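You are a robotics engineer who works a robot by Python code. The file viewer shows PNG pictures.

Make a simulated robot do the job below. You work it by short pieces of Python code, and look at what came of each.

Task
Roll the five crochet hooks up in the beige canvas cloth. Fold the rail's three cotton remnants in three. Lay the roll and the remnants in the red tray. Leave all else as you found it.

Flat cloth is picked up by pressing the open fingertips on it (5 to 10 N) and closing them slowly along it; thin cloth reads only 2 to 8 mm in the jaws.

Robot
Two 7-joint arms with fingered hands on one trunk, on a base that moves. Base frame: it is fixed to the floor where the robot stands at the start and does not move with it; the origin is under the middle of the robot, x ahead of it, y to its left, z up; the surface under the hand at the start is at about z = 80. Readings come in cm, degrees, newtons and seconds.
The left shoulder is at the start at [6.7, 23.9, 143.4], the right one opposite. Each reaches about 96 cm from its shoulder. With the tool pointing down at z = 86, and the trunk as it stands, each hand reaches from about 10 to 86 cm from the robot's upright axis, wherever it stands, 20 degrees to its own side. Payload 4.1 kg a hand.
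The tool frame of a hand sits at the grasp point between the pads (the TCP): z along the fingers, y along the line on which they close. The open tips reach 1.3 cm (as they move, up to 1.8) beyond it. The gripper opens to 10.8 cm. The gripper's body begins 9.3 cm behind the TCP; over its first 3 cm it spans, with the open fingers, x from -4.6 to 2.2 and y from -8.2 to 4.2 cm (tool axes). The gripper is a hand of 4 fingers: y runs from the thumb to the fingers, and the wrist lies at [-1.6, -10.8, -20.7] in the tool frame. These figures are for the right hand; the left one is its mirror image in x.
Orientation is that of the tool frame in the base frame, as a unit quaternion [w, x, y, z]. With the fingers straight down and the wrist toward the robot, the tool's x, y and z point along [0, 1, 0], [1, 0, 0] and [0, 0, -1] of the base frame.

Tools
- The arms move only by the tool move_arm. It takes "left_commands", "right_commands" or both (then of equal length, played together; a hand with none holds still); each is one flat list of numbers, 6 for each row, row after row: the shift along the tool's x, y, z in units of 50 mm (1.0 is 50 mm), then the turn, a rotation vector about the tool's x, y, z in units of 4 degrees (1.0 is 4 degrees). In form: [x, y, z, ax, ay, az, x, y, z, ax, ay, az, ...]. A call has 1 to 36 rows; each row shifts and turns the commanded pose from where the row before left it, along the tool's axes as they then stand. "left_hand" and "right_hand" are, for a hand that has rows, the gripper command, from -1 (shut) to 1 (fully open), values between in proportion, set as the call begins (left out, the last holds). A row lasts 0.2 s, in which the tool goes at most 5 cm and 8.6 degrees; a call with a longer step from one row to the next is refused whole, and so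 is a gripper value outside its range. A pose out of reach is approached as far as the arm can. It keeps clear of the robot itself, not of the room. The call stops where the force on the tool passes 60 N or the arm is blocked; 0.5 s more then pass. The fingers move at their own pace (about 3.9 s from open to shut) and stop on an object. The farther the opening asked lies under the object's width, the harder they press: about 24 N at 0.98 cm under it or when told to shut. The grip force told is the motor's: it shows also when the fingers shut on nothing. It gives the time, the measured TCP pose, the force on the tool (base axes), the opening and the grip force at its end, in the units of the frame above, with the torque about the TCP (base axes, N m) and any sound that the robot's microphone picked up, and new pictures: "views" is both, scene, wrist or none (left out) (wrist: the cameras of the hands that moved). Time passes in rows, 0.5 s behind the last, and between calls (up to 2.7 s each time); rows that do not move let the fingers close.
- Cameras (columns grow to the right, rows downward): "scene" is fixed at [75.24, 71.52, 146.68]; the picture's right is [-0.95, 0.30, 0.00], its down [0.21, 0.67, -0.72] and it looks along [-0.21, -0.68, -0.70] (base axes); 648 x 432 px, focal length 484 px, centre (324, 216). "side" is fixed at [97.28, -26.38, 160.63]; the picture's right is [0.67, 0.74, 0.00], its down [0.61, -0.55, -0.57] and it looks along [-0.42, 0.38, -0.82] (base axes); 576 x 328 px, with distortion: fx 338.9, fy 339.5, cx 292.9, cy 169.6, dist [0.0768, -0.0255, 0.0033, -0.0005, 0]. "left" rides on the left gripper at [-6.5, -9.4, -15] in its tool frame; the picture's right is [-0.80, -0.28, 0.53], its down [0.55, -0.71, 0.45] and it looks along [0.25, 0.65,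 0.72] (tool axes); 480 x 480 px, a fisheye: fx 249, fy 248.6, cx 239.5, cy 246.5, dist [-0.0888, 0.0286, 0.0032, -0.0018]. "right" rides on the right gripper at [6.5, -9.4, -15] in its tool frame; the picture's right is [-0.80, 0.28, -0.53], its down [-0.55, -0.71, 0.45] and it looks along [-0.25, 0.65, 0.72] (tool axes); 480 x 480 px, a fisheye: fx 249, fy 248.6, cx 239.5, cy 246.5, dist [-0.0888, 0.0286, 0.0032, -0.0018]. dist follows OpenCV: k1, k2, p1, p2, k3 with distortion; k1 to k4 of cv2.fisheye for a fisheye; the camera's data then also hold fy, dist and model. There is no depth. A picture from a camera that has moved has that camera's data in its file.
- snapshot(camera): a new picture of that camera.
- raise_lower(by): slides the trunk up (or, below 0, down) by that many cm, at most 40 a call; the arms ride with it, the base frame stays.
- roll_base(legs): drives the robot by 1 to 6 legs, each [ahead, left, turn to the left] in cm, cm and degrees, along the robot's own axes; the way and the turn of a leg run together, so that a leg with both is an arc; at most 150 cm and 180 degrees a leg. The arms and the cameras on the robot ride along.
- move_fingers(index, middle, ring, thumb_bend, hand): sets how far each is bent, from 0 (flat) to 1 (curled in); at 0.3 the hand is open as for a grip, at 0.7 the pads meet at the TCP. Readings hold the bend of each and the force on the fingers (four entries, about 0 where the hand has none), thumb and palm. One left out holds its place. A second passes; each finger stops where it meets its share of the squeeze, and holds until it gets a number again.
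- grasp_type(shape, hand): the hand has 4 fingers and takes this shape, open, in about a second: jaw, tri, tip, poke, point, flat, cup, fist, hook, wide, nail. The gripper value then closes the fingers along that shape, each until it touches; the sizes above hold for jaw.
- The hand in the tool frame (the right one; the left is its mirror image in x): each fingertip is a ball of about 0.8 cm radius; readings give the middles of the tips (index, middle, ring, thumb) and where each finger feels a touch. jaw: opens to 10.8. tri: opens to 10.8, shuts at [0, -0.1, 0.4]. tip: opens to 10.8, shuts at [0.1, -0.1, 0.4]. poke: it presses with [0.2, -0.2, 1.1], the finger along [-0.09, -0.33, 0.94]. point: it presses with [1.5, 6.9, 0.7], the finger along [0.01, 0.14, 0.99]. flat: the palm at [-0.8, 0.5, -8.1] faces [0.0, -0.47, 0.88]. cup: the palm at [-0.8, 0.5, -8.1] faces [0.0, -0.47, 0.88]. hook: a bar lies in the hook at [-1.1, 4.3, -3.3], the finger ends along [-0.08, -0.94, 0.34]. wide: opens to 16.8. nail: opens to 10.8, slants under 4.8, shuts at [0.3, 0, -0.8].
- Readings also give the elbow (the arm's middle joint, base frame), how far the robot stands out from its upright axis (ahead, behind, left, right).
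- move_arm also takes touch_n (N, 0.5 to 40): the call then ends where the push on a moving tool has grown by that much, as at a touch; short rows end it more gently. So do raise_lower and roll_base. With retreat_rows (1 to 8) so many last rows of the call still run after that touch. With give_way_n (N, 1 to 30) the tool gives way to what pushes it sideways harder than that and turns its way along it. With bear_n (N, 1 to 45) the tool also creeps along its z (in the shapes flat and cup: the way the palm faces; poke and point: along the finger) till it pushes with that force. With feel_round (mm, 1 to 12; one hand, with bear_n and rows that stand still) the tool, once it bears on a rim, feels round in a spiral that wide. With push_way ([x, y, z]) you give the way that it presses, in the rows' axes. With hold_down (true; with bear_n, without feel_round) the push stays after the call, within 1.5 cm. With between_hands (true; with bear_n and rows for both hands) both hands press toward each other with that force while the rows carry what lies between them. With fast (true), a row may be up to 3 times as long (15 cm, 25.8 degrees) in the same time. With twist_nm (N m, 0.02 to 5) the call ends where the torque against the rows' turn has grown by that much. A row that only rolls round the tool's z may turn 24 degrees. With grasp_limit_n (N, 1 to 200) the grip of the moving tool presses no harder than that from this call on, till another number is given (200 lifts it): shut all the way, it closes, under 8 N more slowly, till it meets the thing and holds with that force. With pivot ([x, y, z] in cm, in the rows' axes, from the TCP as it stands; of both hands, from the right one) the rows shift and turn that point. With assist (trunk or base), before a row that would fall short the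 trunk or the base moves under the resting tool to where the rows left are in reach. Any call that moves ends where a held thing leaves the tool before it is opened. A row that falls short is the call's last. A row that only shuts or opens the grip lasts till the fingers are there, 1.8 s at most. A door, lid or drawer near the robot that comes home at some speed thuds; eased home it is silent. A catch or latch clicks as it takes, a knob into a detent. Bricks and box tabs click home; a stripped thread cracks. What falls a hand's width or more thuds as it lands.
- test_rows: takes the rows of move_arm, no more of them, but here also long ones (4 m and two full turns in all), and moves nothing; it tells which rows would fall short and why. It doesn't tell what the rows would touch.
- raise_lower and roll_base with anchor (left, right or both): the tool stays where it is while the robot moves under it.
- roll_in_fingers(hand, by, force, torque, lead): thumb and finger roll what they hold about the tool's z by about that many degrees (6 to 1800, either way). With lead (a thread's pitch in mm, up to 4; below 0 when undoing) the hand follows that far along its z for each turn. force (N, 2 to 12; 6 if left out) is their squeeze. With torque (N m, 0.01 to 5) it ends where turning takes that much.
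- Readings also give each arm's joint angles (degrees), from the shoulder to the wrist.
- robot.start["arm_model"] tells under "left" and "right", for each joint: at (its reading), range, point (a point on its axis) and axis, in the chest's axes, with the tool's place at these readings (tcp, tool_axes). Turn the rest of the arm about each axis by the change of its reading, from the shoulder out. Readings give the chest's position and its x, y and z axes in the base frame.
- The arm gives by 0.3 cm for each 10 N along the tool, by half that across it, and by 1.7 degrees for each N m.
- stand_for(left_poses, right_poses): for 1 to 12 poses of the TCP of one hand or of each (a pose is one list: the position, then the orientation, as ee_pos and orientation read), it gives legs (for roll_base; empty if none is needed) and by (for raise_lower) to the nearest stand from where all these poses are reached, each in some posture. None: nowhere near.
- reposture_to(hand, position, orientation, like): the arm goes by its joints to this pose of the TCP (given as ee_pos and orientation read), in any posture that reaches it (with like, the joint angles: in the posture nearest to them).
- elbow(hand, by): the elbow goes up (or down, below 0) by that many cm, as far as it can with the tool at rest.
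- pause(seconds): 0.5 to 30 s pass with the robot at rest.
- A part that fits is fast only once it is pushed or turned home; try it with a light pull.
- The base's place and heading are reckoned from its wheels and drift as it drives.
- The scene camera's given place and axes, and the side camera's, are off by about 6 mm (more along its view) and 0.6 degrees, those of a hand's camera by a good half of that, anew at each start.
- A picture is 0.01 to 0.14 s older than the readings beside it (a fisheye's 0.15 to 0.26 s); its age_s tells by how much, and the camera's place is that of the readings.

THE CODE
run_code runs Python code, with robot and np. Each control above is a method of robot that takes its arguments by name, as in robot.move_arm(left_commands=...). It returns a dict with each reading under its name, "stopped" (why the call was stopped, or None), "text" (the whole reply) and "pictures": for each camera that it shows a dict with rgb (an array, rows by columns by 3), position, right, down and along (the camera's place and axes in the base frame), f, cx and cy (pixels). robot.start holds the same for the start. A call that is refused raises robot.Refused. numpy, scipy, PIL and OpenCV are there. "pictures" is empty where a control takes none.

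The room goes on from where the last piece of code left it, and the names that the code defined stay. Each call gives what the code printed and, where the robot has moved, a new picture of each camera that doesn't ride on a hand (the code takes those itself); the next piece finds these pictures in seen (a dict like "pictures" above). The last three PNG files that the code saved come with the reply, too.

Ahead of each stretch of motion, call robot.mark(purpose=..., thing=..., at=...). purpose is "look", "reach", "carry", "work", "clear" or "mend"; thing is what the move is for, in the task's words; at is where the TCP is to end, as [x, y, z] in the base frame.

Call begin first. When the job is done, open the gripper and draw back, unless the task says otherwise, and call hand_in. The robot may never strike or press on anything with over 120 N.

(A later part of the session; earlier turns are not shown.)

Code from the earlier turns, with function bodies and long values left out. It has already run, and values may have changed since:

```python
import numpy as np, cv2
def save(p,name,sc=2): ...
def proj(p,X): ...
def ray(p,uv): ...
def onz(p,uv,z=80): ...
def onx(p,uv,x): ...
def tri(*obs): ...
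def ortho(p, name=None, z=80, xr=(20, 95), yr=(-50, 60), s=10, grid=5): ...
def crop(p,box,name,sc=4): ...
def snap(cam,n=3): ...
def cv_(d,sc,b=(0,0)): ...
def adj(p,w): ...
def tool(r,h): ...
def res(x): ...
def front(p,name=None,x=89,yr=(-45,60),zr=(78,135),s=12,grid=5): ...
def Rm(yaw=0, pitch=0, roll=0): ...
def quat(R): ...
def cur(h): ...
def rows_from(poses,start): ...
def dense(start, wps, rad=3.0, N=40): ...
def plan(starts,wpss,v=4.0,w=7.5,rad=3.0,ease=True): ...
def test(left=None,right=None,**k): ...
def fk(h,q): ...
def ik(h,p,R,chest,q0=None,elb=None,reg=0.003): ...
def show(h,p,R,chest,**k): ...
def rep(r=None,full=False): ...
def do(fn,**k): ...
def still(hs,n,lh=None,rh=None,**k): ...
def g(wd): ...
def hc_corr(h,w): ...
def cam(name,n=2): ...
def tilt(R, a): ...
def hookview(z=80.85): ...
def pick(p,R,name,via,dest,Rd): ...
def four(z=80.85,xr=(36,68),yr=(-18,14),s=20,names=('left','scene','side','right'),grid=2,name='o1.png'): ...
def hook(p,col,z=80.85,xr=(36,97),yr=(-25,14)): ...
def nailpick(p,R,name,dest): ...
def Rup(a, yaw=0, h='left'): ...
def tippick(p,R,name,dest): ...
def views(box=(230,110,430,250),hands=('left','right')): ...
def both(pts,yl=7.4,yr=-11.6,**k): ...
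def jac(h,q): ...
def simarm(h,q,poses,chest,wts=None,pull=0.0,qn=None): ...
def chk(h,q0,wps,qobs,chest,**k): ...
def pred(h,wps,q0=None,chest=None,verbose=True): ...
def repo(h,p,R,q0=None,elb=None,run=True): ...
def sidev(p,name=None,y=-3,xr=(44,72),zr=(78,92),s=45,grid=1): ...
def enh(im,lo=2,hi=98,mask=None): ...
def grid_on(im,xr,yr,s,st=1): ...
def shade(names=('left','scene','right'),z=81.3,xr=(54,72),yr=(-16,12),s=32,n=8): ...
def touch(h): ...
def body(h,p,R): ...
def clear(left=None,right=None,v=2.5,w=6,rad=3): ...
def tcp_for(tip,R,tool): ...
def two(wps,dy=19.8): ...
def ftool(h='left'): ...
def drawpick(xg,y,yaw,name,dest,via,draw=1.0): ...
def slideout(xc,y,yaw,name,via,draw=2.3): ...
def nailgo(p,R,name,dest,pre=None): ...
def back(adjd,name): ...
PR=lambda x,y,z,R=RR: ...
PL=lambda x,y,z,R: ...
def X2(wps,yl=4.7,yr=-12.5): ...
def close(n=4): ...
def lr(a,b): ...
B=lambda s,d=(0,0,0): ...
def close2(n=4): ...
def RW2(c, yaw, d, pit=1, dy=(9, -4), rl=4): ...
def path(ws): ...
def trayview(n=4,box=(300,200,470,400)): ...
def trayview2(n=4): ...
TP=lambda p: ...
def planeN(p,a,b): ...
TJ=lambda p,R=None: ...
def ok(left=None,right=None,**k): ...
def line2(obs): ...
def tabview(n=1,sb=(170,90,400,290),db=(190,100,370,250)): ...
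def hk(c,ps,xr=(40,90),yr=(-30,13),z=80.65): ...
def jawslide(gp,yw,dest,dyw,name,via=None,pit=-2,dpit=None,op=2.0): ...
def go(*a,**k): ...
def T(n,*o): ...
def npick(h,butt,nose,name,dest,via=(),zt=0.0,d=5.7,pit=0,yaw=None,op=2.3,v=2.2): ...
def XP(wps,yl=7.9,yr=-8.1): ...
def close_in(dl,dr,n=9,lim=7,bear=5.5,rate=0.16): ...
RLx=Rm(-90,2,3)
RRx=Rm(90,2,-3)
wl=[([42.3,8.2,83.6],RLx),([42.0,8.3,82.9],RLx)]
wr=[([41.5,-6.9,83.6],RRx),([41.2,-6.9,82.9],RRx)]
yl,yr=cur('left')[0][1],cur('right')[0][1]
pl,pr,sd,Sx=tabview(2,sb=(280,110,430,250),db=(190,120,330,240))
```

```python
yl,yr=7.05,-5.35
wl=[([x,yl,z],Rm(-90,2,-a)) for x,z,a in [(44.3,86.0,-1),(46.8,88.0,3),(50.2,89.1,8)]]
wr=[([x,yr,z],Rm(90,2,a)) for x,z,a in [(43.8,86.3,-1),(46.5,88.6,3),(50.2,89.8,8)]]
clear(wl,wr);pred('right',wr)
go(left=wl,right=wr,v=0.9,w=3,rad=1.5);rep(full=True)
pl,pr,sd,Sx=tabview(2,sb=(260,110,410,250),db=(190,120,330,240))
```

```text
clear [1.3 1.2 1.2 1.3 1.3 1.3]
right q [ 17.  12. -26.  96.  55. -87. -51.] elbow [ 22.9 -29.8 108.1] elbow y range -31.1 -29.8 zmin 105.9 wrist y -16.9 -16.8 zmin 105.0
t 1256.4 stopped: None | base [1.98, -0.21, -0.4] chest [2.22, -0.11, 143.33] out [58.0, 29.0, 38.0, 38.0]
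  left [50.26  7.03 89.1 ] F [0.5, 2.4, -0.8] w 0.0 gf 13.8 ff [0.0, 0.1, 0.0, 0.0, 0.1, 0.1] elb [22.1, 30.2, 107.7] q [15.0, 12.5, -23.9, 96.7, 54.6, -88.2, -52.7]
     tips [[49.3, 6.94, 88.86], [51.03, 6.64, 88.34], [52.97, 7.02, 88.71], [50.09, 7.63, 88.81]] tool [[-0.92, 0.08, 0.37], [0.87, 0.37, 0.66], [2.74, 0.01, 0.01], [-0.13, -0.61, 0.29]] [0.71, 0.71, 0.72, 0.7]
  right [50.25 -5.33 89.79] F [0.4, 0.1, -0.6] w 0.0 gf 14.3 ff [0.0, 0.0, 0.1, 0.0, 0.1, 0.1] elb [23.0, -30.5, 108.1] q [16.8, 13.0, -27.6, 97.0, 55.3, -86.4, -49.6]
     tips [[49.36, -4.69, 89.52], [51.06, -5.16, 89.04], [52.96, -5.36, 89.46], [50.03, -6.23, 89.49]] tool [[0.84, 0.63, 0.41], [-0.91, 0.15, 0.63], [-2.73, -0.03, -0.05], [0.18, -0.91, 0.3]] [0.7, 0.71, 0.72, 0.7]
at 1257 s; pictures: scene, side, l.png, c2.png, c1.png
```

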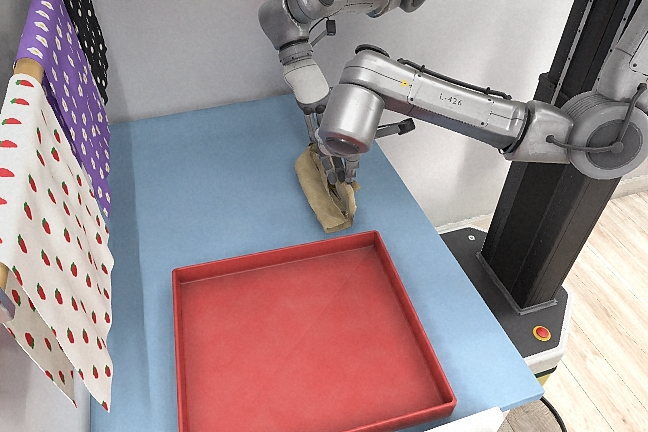

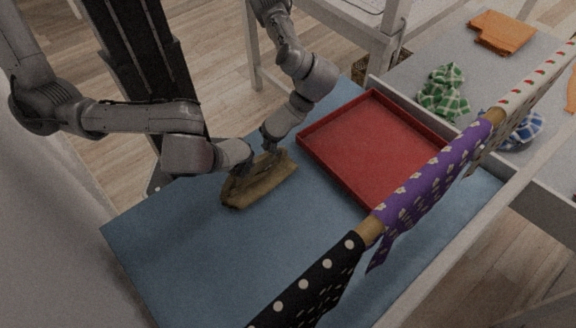

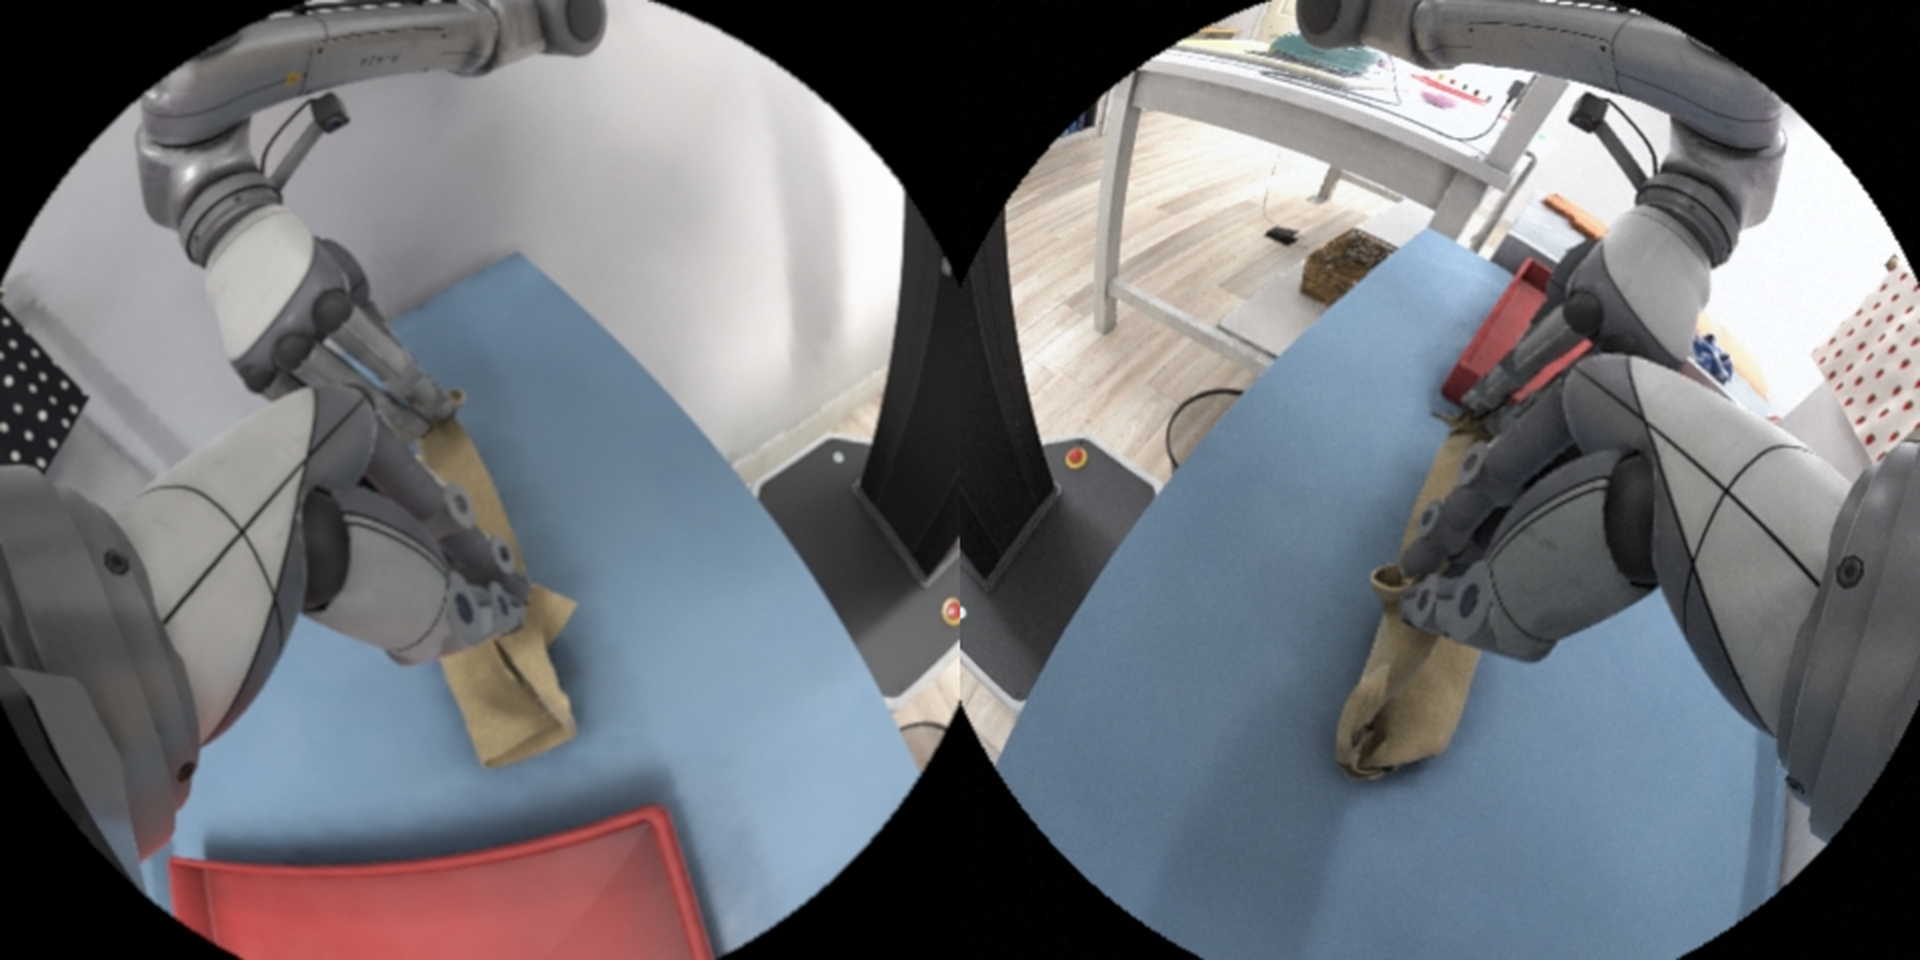

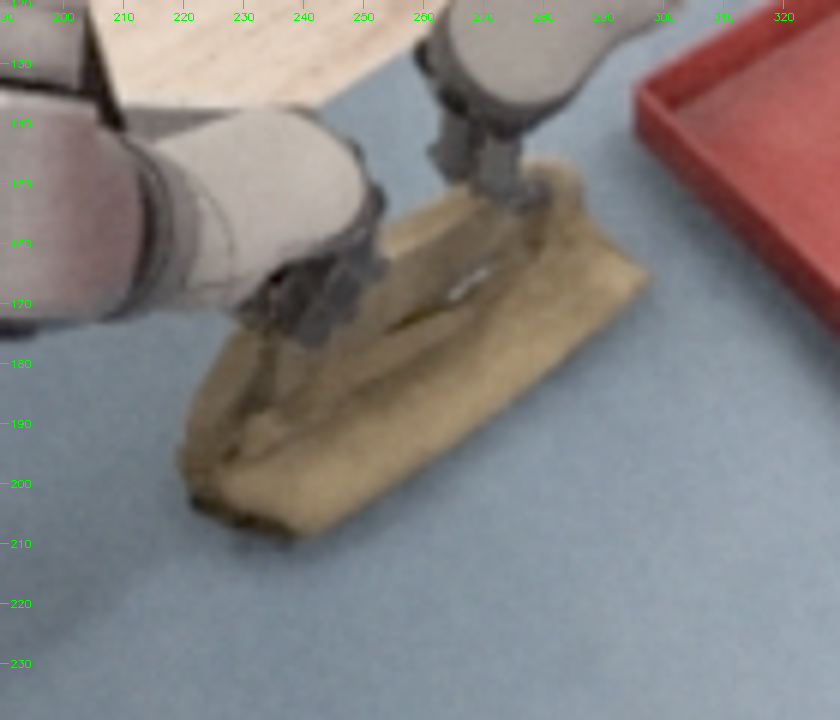

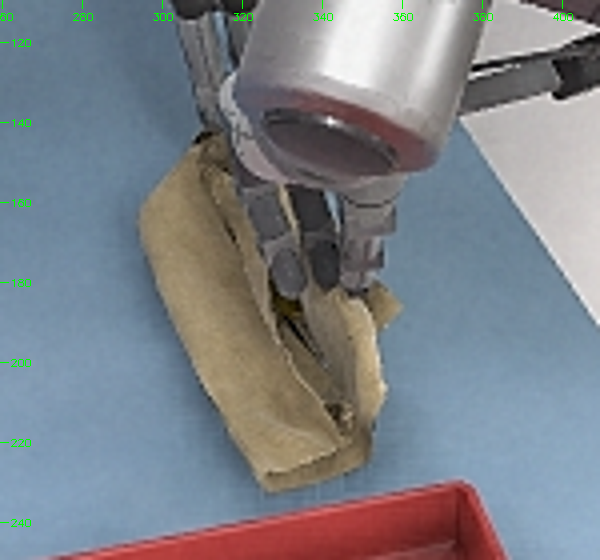

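```python
Sx=cam('scene',4);sd=cam('side',8)
crop(Sx,(305,150,365,230),'c1.png',12)
q=dict(sd);q['rgb']=np.clip((sd['rgb']/255.)**0.6*330,0,255).astype(np.uint8);crop(q,(215,140,300,212),'c2.png',12)
print(tri((Sx,(341,201)),(sd,(270.5,165))))
print(tri((Sx,(332,187)),(sd,(259,172))))
```

```text
(array([50.65,  5.65, 81.45]), [0.0, 0.0])
(array([50.93,  1.5 , 81.91]), [0.24, 0.24])
at 1257 s; pictures: c1.png, c2.png
```

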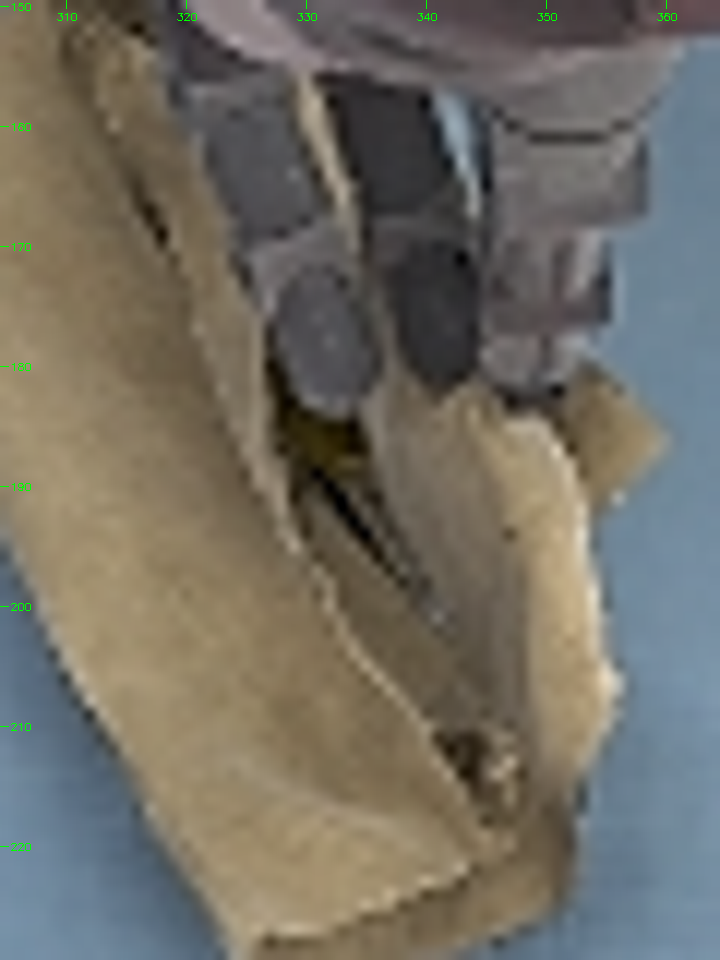

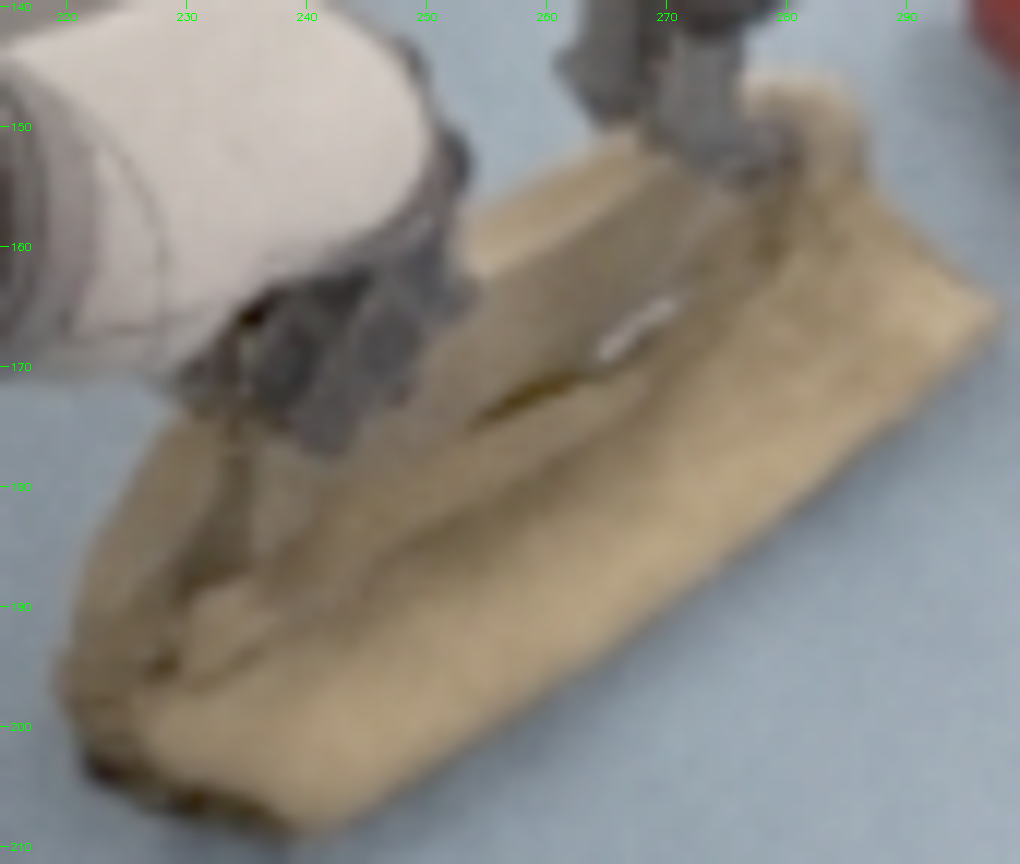

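```python
wl=[([x,y,z],Rm(-90,2,-a)) for x,y,z,a in [(53.4,7.05,88.2,13),(56.2,7.1,86.0,18),(57.6,7.15,83.5,22)]]
wr=[([x,y,z],Rm(90,2,a)) for x,y,z,a in [(53.7,-5.35,88.8,13),(56.7,-5.45,86.3,18),(58.2,-5.55,83.5,22)]]
clear(wl,wr);pred('right',wr);print(test(wl,wr)['text'][:40])
go(left=wl,right=wr,v=0.8,w=3,rad=1.5);rep(full=True)
pl,pr,sd,Sx=tabview(2,sb=(260,110,410,250),db=(190,120,330,240))
```

```text
clear [1.2 1.3 1.3 1.4 1.5 1.5]
right q [ 40.   6. -25.  44.  69. -83. -67.] elbow [ 36.7 -23.5 116. ] elbow y range -30.1 -23.5 zmin 108.6 wrist y -17.1 -16.7 zmin 101.7
every row is in reach
left fingertips at
t 1260.9 stopped: None | base [1.98, -0.21, -0.4] chest [2.38, -0.09, 143.4] out [71.0, 29.0, 34.0, 33.0]
  left [57.61  7.24 83.37] F [2.0, 1.5, -0.7] w 0.0 gf 14.0 ff [0.0, 0.0, 0.0, 0.1, 0.1, 0.0] elb [35.1, 25.5, 114.7] q [36.9, 9.0, -25.1, 50.5, 68.6, -84.1, -65.2]
     tips [[56.62, 7.14, 83.37], [58.18, 6.85, 82.44], [60.15, 7.24, 82.33], [57.37, 7.84, 83.13]] tool [[-0.92, 0.08, 0.37], [0.87, 0.37, 0.66], [2.74, 0.01, 0.01], [-0.13, -0.61, 0.29]] [0.7, 0.71, 0.72, 0.7]
  right [58.19 -5.63 83.43] F [1.8, -0.1, 0.6] w 0.0 gf 13.8 ff [0.1, 0.0, 0.0, 0.0, 0.0, 0.0] elb [36.1, -24.7, 115.7] q [39.6, 7.8, -28.4, 47.1, 70.9, -81.5, -65.4]
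     tips [[57.27, -4.99, 83.38], [58.85, -5.29, 82.57], [60.75, -5.66, 82.47], [57.9, -6.53, 83.19]] tool [[0.84, 0.63, 0.41], [-0.93, 0.32, 0.57], [-2.73, -0.03, -0.05], [0.18, -0.91, 0.3]] [0.7, 0.71, 0.72, 0.7]
at 1261 s; pictures: scene, side, l.png, c2.png, c1.png
```

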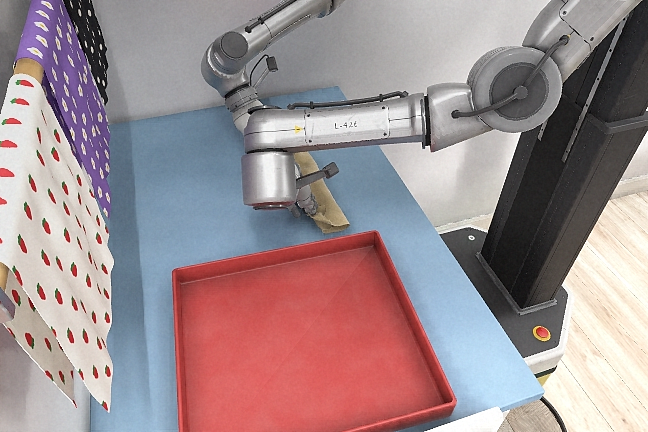

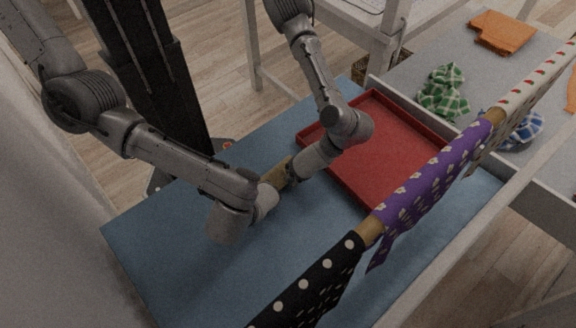

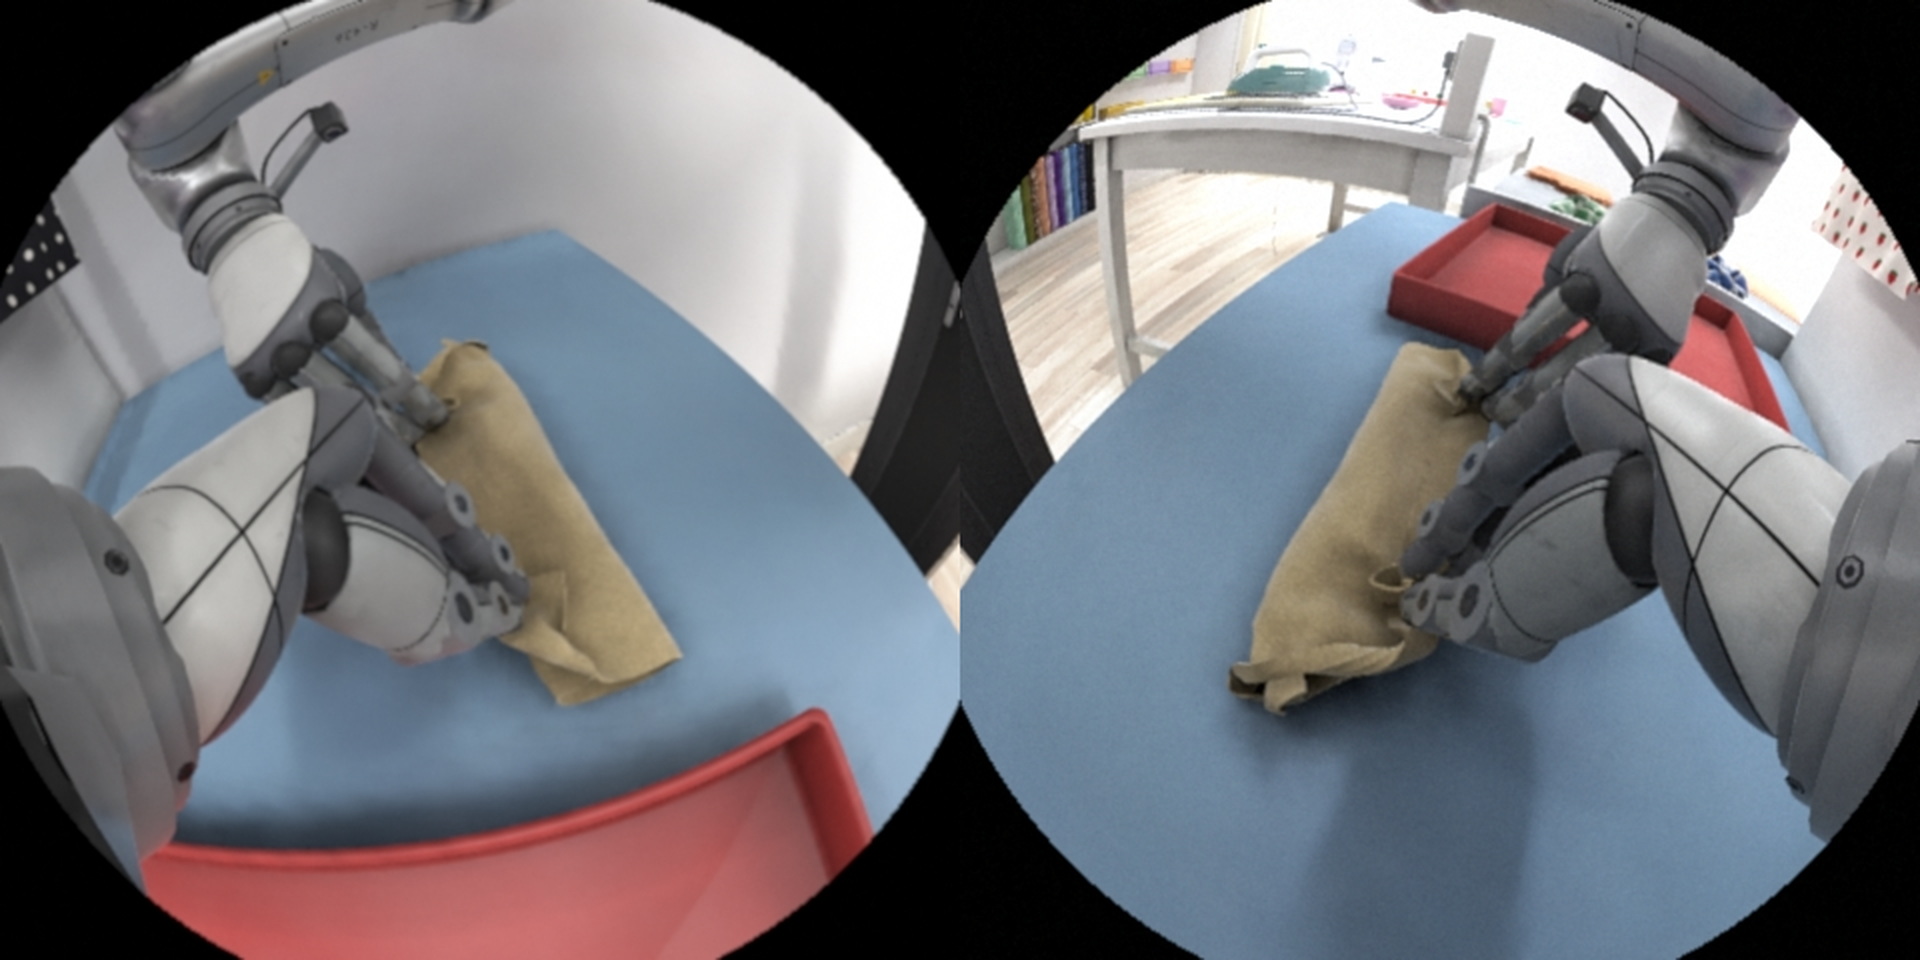

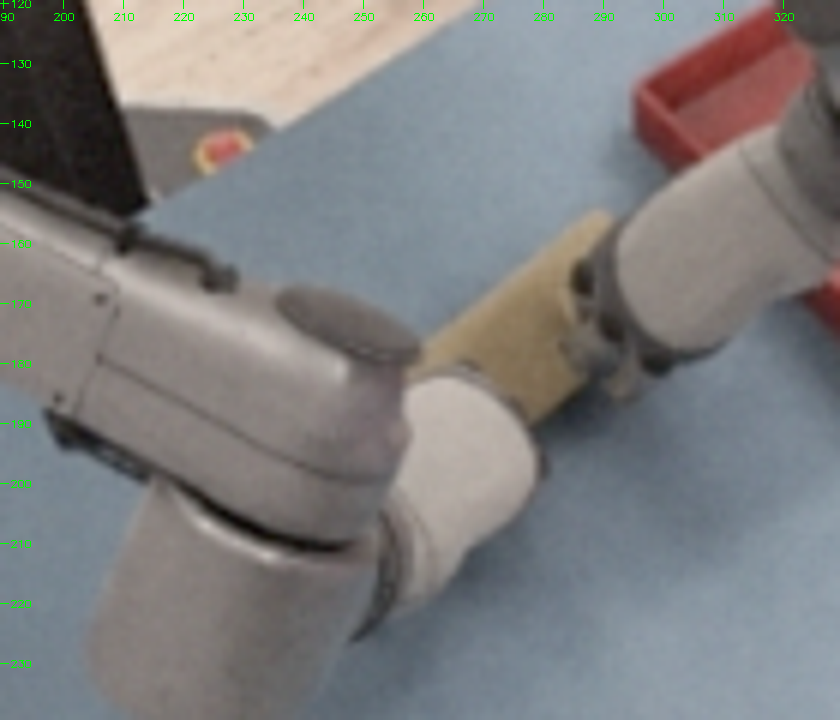

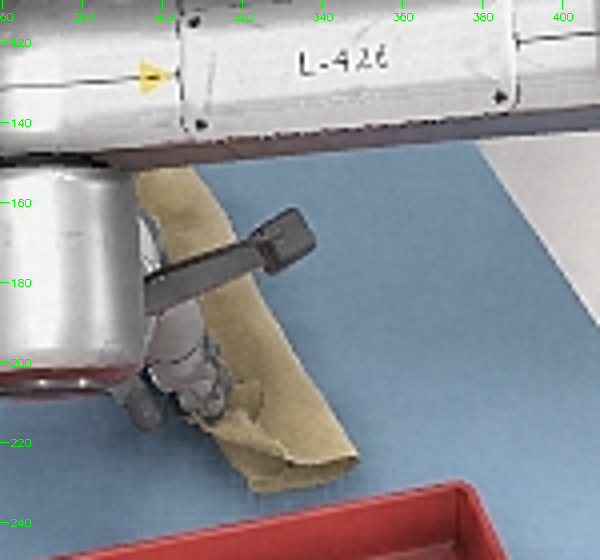

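```python
wl=[([58.2,7.25,82.6],Rm(-90,2,-23))];wr=[([58.7,-5.65,82.6],Rm(90,2,23))]
go(left=wl,right=wr,v=0.4,w=2);rep(full=True)
pl=cam('left',2);pr=cam('right',2);save(np.hstack([pl['rgb'],pr['rgb']]),'l.png',2)
ps=four(z=81.5,xr=(46,64),yr=(-15,15),s=24,grid=1)
```

```text
t 1263.0 stopped: None | base [1.98, -0.21, -0.4] chest [2.38, -0.09, 143.4] out [71.0, 29.0, 32.0, 31.0]
  left [58.15  7.23 82.68] F [1.9, 1.2, -0.9] w 0.0 gf 13.4 ff [0.0, 0.1, 0.0, 0.1, 0.0, 0.0] elb [36.7, 24.2, 116.1] q [40.2, 7.8, -25.2, 42.7, 70.0, -83.0, -68.8]
     tips [[57.16, 7.13, 82.7], [58.7, 6.84, 81.74], [60.67, 7.23, 81.6], [57.91, 7.83, 82.44]] tool [[-0.92, 0.08, 0.37], [0.87, 0.37, 0.66], [2.74, 0.01, 0.01], [-0.13, -0.61, 0.29]] [0.7, 0.71, 0.72, 0.7]
  right [58.58 -5.62 82.6 ] F [1.1, -0.6, -1.3] w 0.0 gf 14.3 ff [0.1, 0.0, 0.0, 0.0, 0.0, 0.1] elb [38.2, -22.5, 117.7] q [44.3, 5.6, -28.3, 35.5, 73.1, -80.4, -70.6]
     tips [[57.66, -4.98, 82.58], [59.21, -5.28, 81.72], [61.11, -5.65, 81.56], [58.28, -6.52, 82.37]] tool [[0.84, 0.63, 0.41], [-0.93, 0.32, 0.57], [-2.73, -0.03, -0.05], [0.18, -0.91, 0.3]] [0.7, 0.71, 0.72, 0.7]
at 1263 s; pictures: scene, side, l.png, o1.png
```

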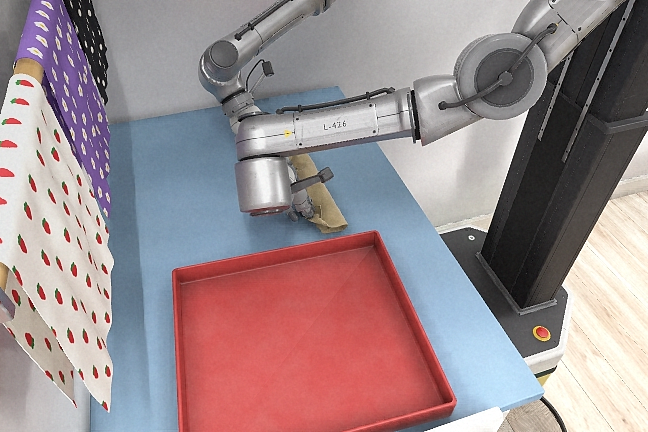

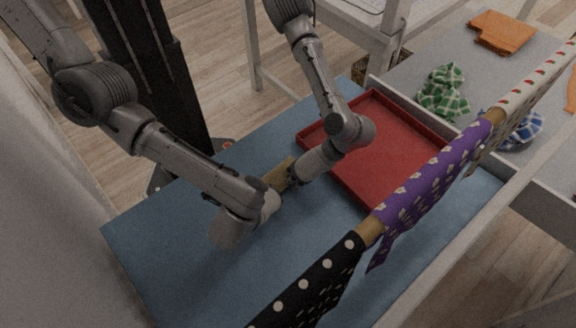

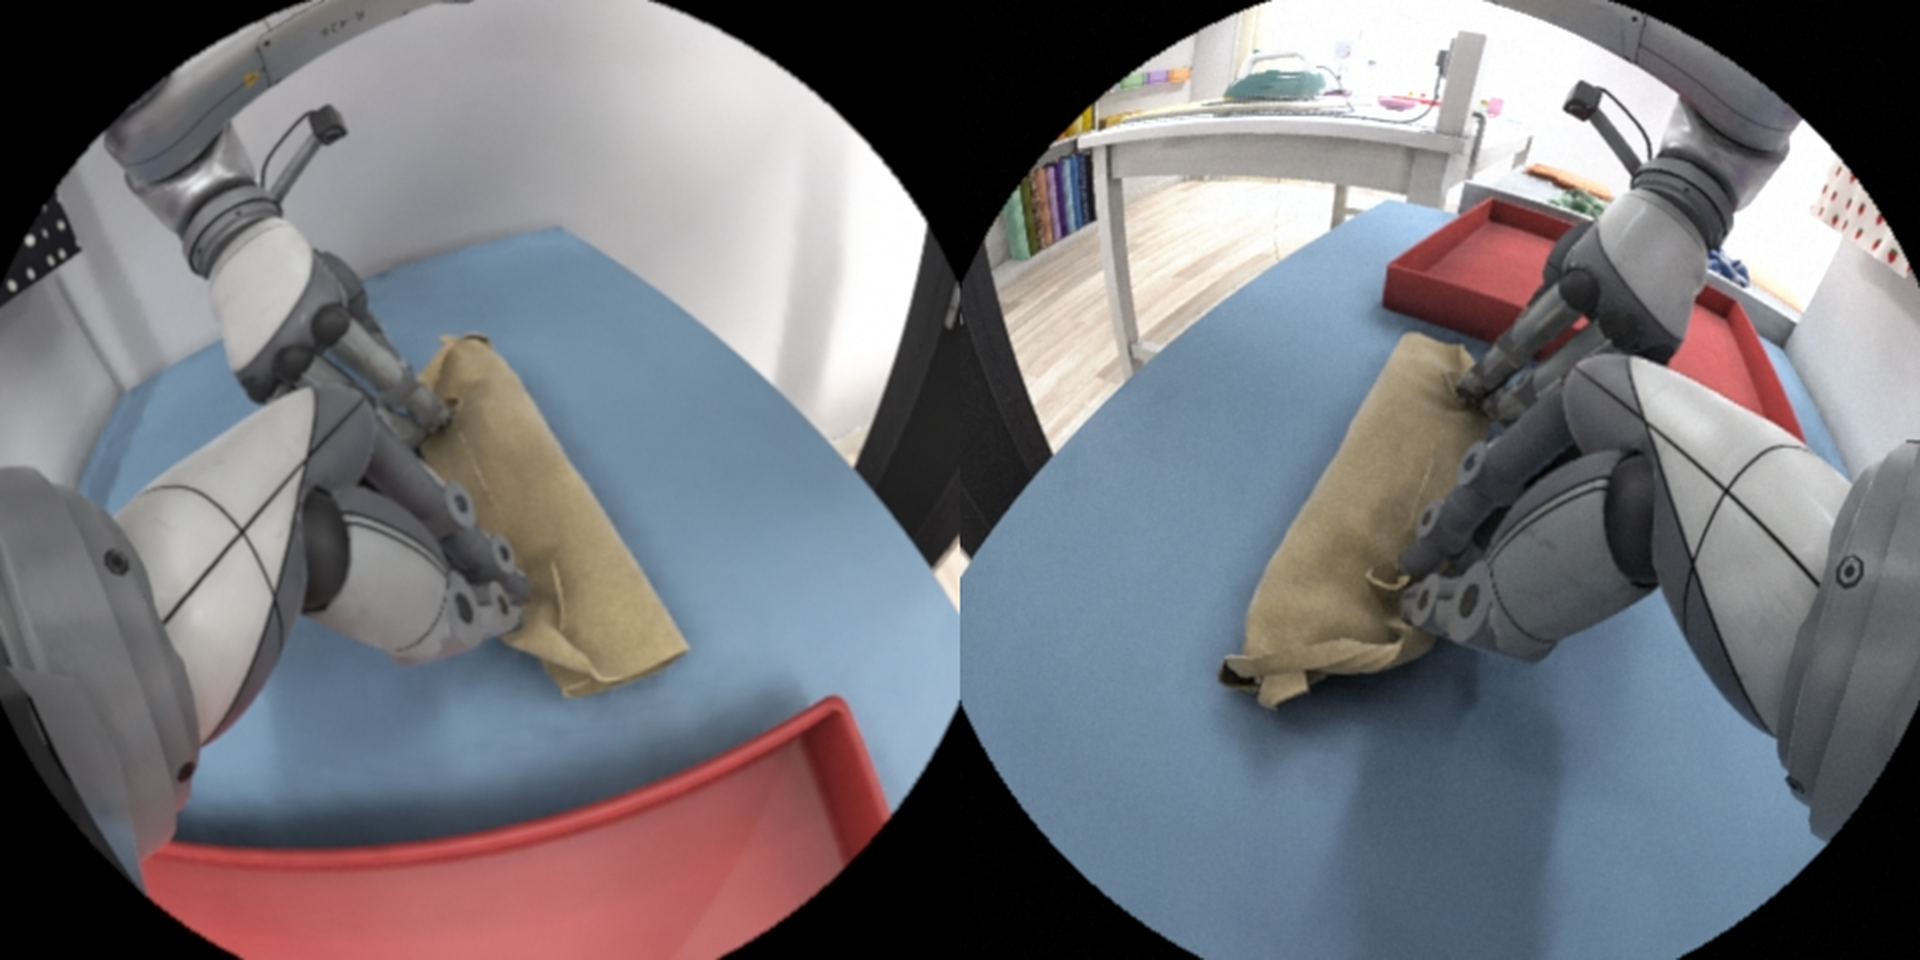

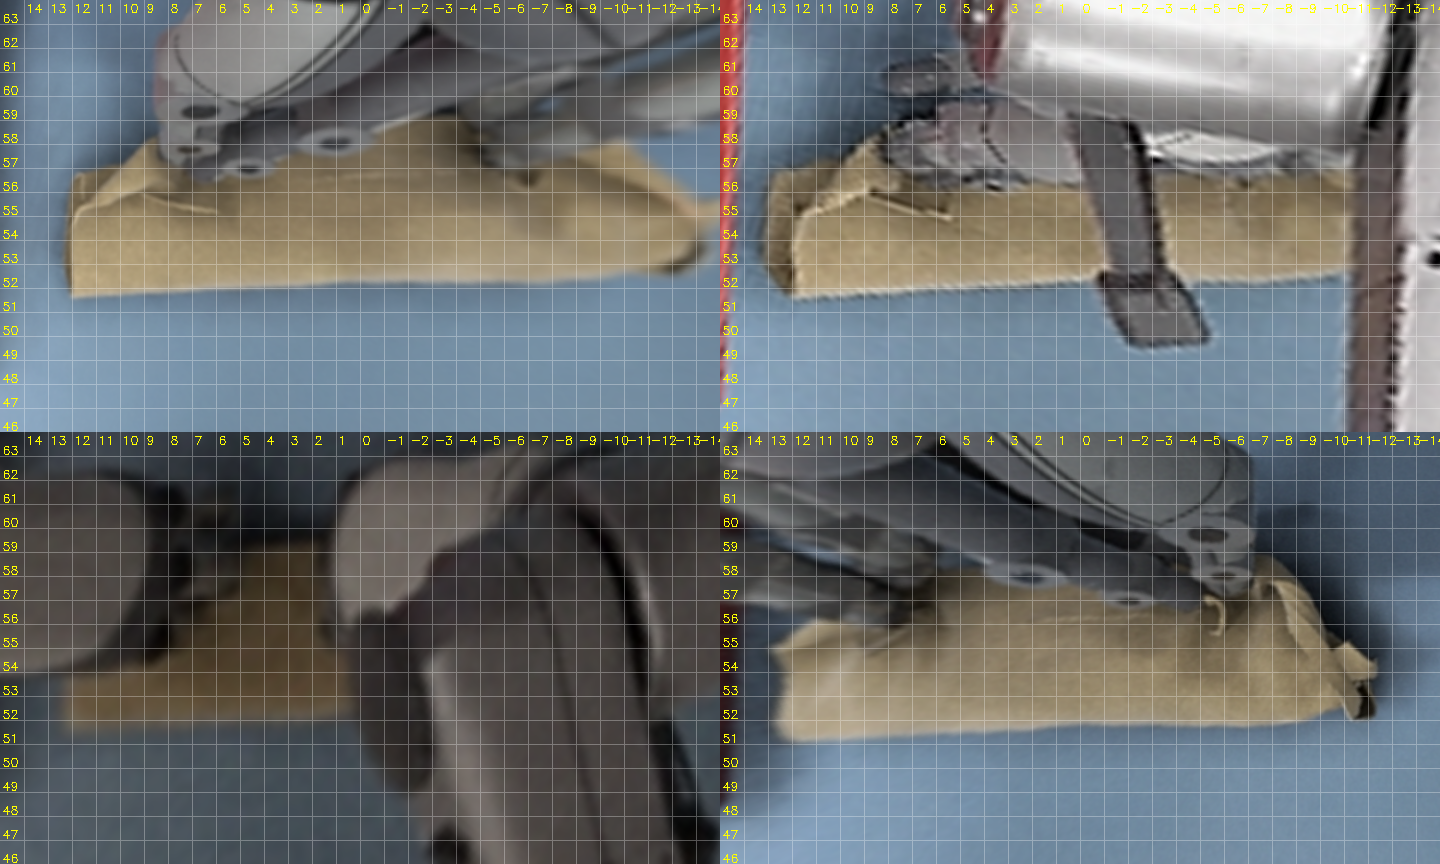

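```python
do('move_fingers',index=0.76,middle=0.62,ring=0.62,hand='left')
do('move_fingers',index=0.76,middle=0.62,ring=0.62,hand='right');rep(full=True)
pl=cam('left',2);pr=cam('right',2);save(np.hstack([pl['rgb'],pr['rgb']]),'l.png',2)
wl=[([59.3,7.25,83.6],Rm(-90,2,-20)),([61.0,7.25,83.4],Rm(-90,2,-14))];wr=[([59.8,-5.65,83.6],Rm(90,2,20)),([61.5,-5.65,83.4],Rm(90,2,14))]
print(test(wl,wr)['text'][:200]);pred('right',wr)
```

```text
t 1265.6 stopped: None | base [1.98, -0.21, -0.4] chest [2.42, -0.08, 143.4] out [71.0, 29.0, 32.0, 31.0]
  left [58.16  7.24 82.66] F [2.1, 1.9, -1.0] w 0.0 gf 0.1 ff [0.0, 0.1, 0.0, 0.1, 0.1, 0.0] elb [36.7, 24.2, 116.1] q [40.2, 7.7, -25.2, 42.6, 70.0, -83.0, -68.8]
     tips [[57.03, 5.53, 82.49], [58.94, 5.34, 81.98], [60.55, 5.36, 81.7], [57.88, 6.25, 83.12]] tool [[-0.98, 1.68, 0.66], [0.98, 1.89, 0.39], [2.57, 1.89, 0.01], [-0.44, 1.0, -0.28]] [0.59, 0.62, 0.62, 0.72]
  right [58.62 -5.62 82.6 ] F [1.2, -0.7, -1.4] w 0.07 gf 0.1 ff [0.0, 0.0, 0.0, 0.0, 0.0, 0.1] elb [38.2, -22.5, 117.7] q [44.3, 5.6, -28.3, 35.4, 73.1, -80.4, -70.6]
     tips [[57.51, -4.31, 82.61], [59.39, -3.77, 81.77], [61.15, -4.13, 81.58], [58.26, -5.59, 82.67]] tool [[1.02, 1.29, 0.48], [-1.03, 1.83, 0.52], [-2.72, 1.49, -0.02], [0.36, 0.03, 0.08]] [0.64, 0.62, 0.66, 0.74]
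every row is in reach
left fingertips at the last pose, as now bent (base frame): [[59.9, 5.5, 83.0], [61.9, 5.3, 82.8], [63.6, 5.3, 82.8], [60.6, 6.2, 83.7]]
right fingertips at the last pose, as now
right q [ 41.   8. -28.  45.  70. -76. -70.] elbow [ 37.3 -24.3 116.4] elbow y range -24.3 -23.7 zmin 116.4 wrist y -17.2 -17.2 zmin 102.3
at 1266 s; pictures: scene, side, l.png
```

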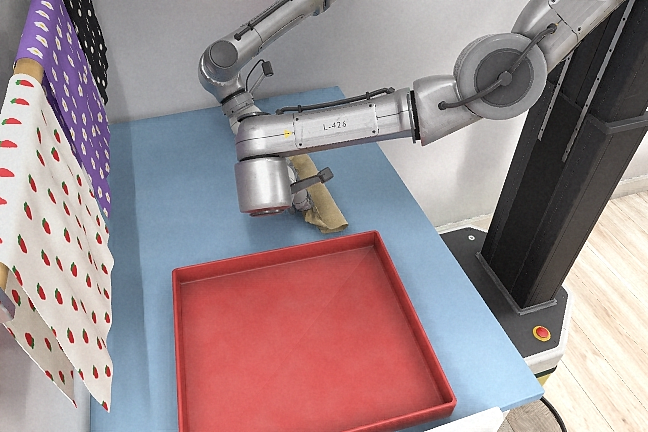

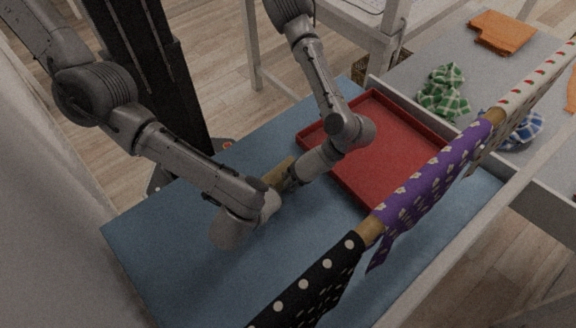

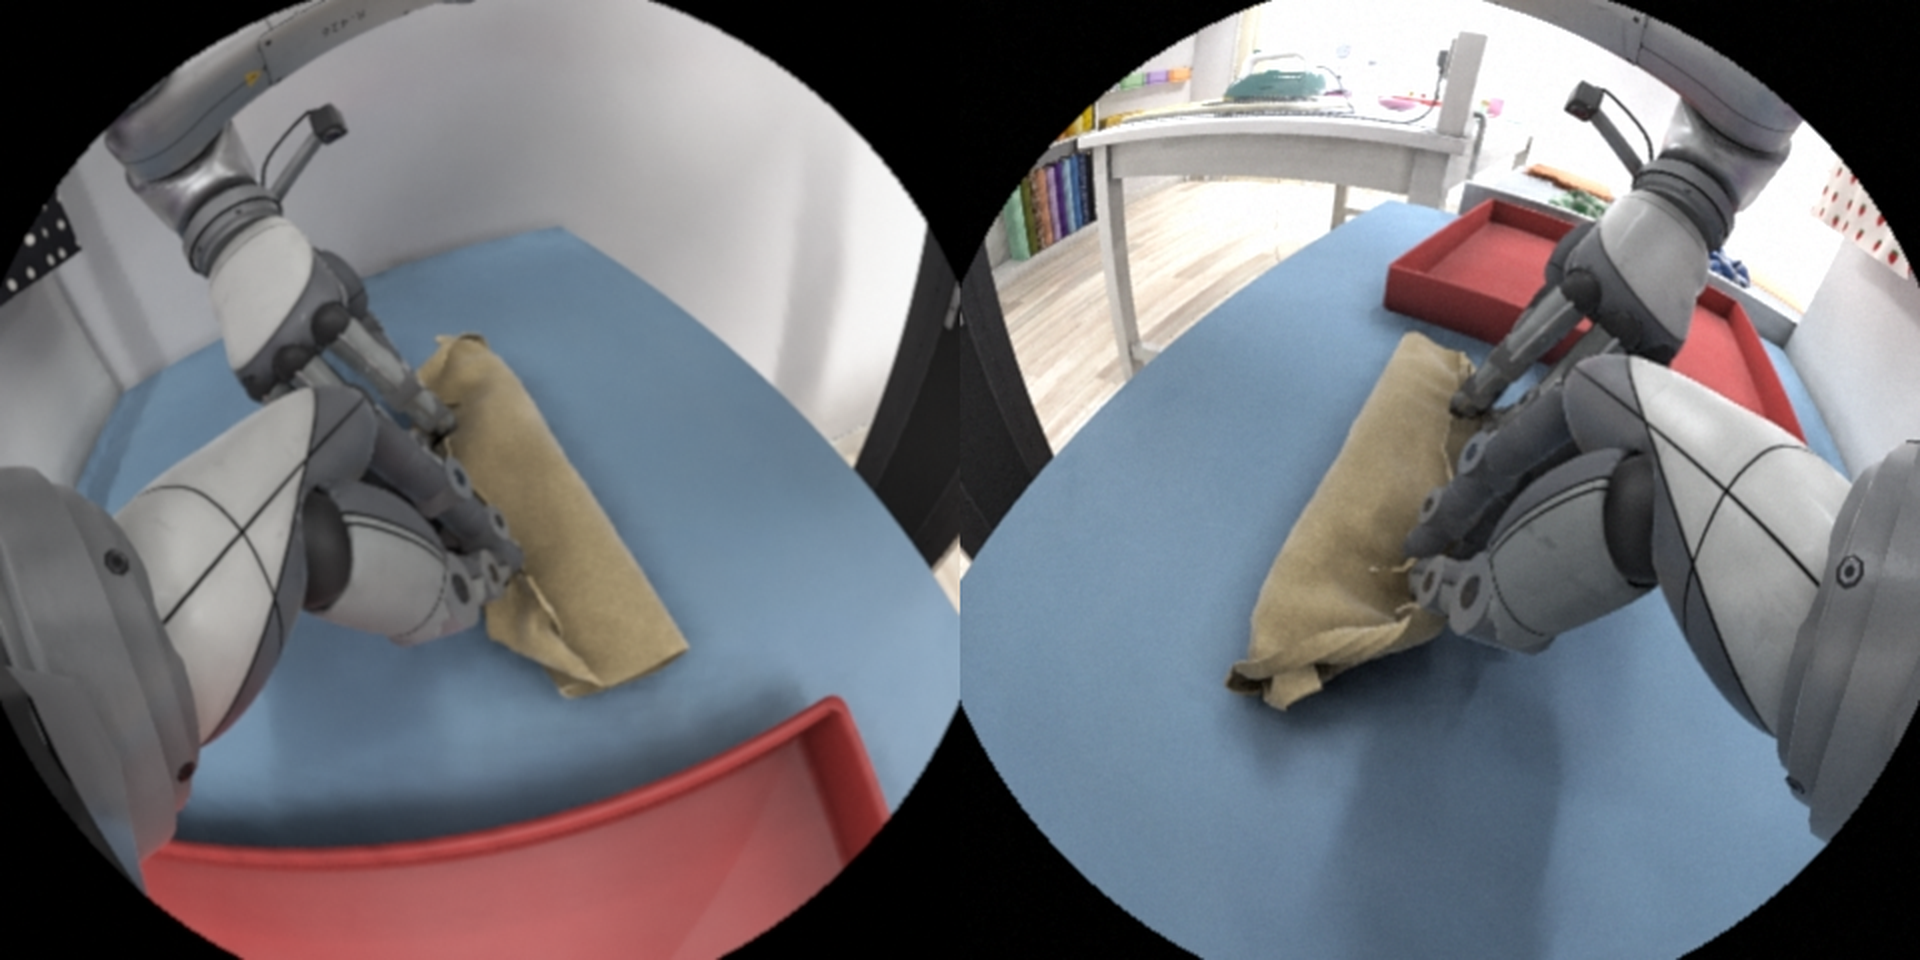

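```python
wl=[([59.3,7.5,83.1],Rm(-90,2,-18)),([61.2,7.6,82.9],Rm(-90,2,-11))];wr=[([59.7,-5.9,83.1],Rm(90,2,18)),([61.6,-6.0,82.9],Rm(90,2,11))]
go(left=wl,right=wr,v=0.45,w=2,rad=1);rep(full=True)
pl,pr,sd,Sx=tabview(2,sb=(260,110,410,250),db=(190,120,330,240))
```

```text
> stopped in row 5 (left hand): the held thing left the tool; the commanded pose is now the measured one
STOPPED: stopped in row 5 (left hand): the held thing left the tool; the commanded pose is now the measured one
t 1266.9 stopped: stopped in row 5 (left hand): the held thing left the tool; the commanded pose is now the measured one | base [1.98, -0.21, -0.4] chest [2.39, -0.07, 143.4] out [71.0, 29.0, 34.0, 33.0]
  left [59.7   7.55 83.02] F [0.7, 1.9, -1.7] w 0.0 gf 0.0 ff [0.0, 0.0, 0.1, 0.0, 0.0, 0.0] elb [35.4, 25.6, 114.9] q [37.4, 9.3, -25.2, 50.2, 67.5, -80.6, -69.0]
  right [60.1  -5.94 83.2 ] F [0.7, -0.5, -2.3] w 0.07 gf 0.0 ff [0.1, 0.0, 0.0, 0.0, 0.0, 0.0] elb [36.0, -25.0, 115.6] q [39.3, 8.3, -28.5, 48.4, 69.3, -78.2, -67.8]
Traceback (most recent call last):
  File "code400", line 2, in <module>
    go(left=wl,right=wr,v=0.45,w=2,rad=1);rep(full=True)
    ~~^^^^^^^^^^^^^^^^^^^^^^^^^^^^^^^^^^^
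  File "code301", line 5, in go
    print('STOPPED:',r['stopped']);rep();raise RuntimeError('stopped')
                                         ^^^^^^^^^^^^^^^^^^^^^^^^^^^^^
RuntimeError: stopped
at 1267 s; pictures: scene, side
```

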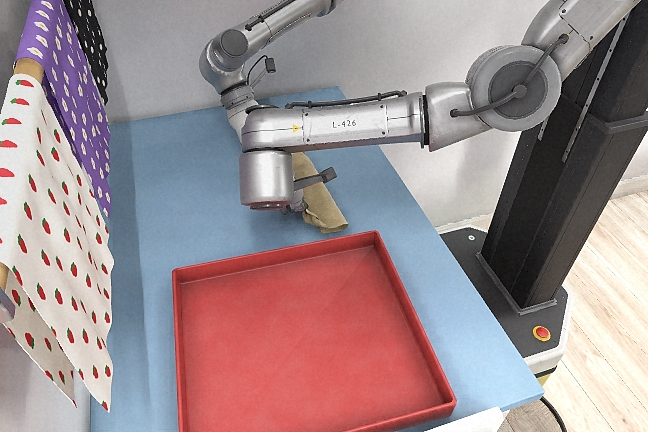

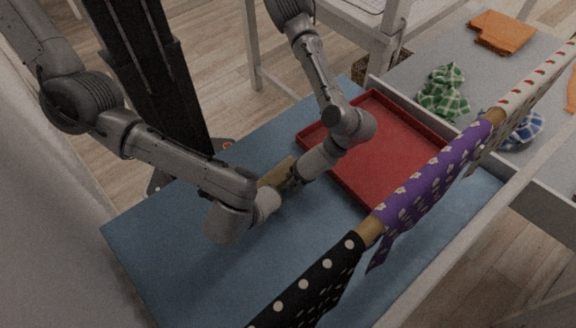

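```python
rep(full=True)
pl,pr,sd,Sx=tabview(2,sb=(260,110,410,250),db=(190,120,330,240))
```

```text
t 1266.9 stopped: stopped in row 5 (left hand): the held thing left the tool; the commanded pose is now the measured one | base [1.98, -0.21, -0.4] chest [2.39, -0.07, 143.4] out [71.0, 29.0, 34.0, 33.0]
  left [59.7   7.55 83.02] F [0.7, 1.9, -1.7] w 0.0 gf 0.0 ff [0.0, 0.0, 0.1, 0.0, 0.0, 0.0] elb [35.4, 25.6, 114.9] q [37.4, 9.3, -25.2, 50.2, 67.5, -80.6, -69.0]
     tips [[58.58, 5.85, 82.73], [60.54, 5.64, 82.44], [62.17, 5.64, 82.35], [59.45, 6.5, 83.43]] tool [[-0.98, 1.68, 0.66], [0.98, 1.89, 0.39], [2.57, 1.89, 0.01], [-0.35, 1.06, -0.28]] [0.59, 0.62, 0.62, 0.72]
  right [60.1  -5.94 83.2 ] F [0.7, -0.5, -2.3] w 0.07 gf 0.0 ff [0.1, 0.0, 0.0, 0.0, 0.0, 0.0] elb [36.0, -25.0, 115.6] q [39.3, 8.3, -28.5, 48.4, 69.3, -78.2, -67.8]
     tips [[59.15, -4.53, 82.98], [60.89, -4.11, 82.63], [62.63, -3.95, 82.53], [59.8, -5.85, 83.28]] tool [[0.85, 1.39, 0.52], [-0.92, 1.82, 0.38], [-2.62, 1.99, 0.0], [0.31, 0.09, 0.01]] [0.64, 0.62, 0.62, 0.74]
at 1267 s; pictures: l.png, c2.png, c1.png
```

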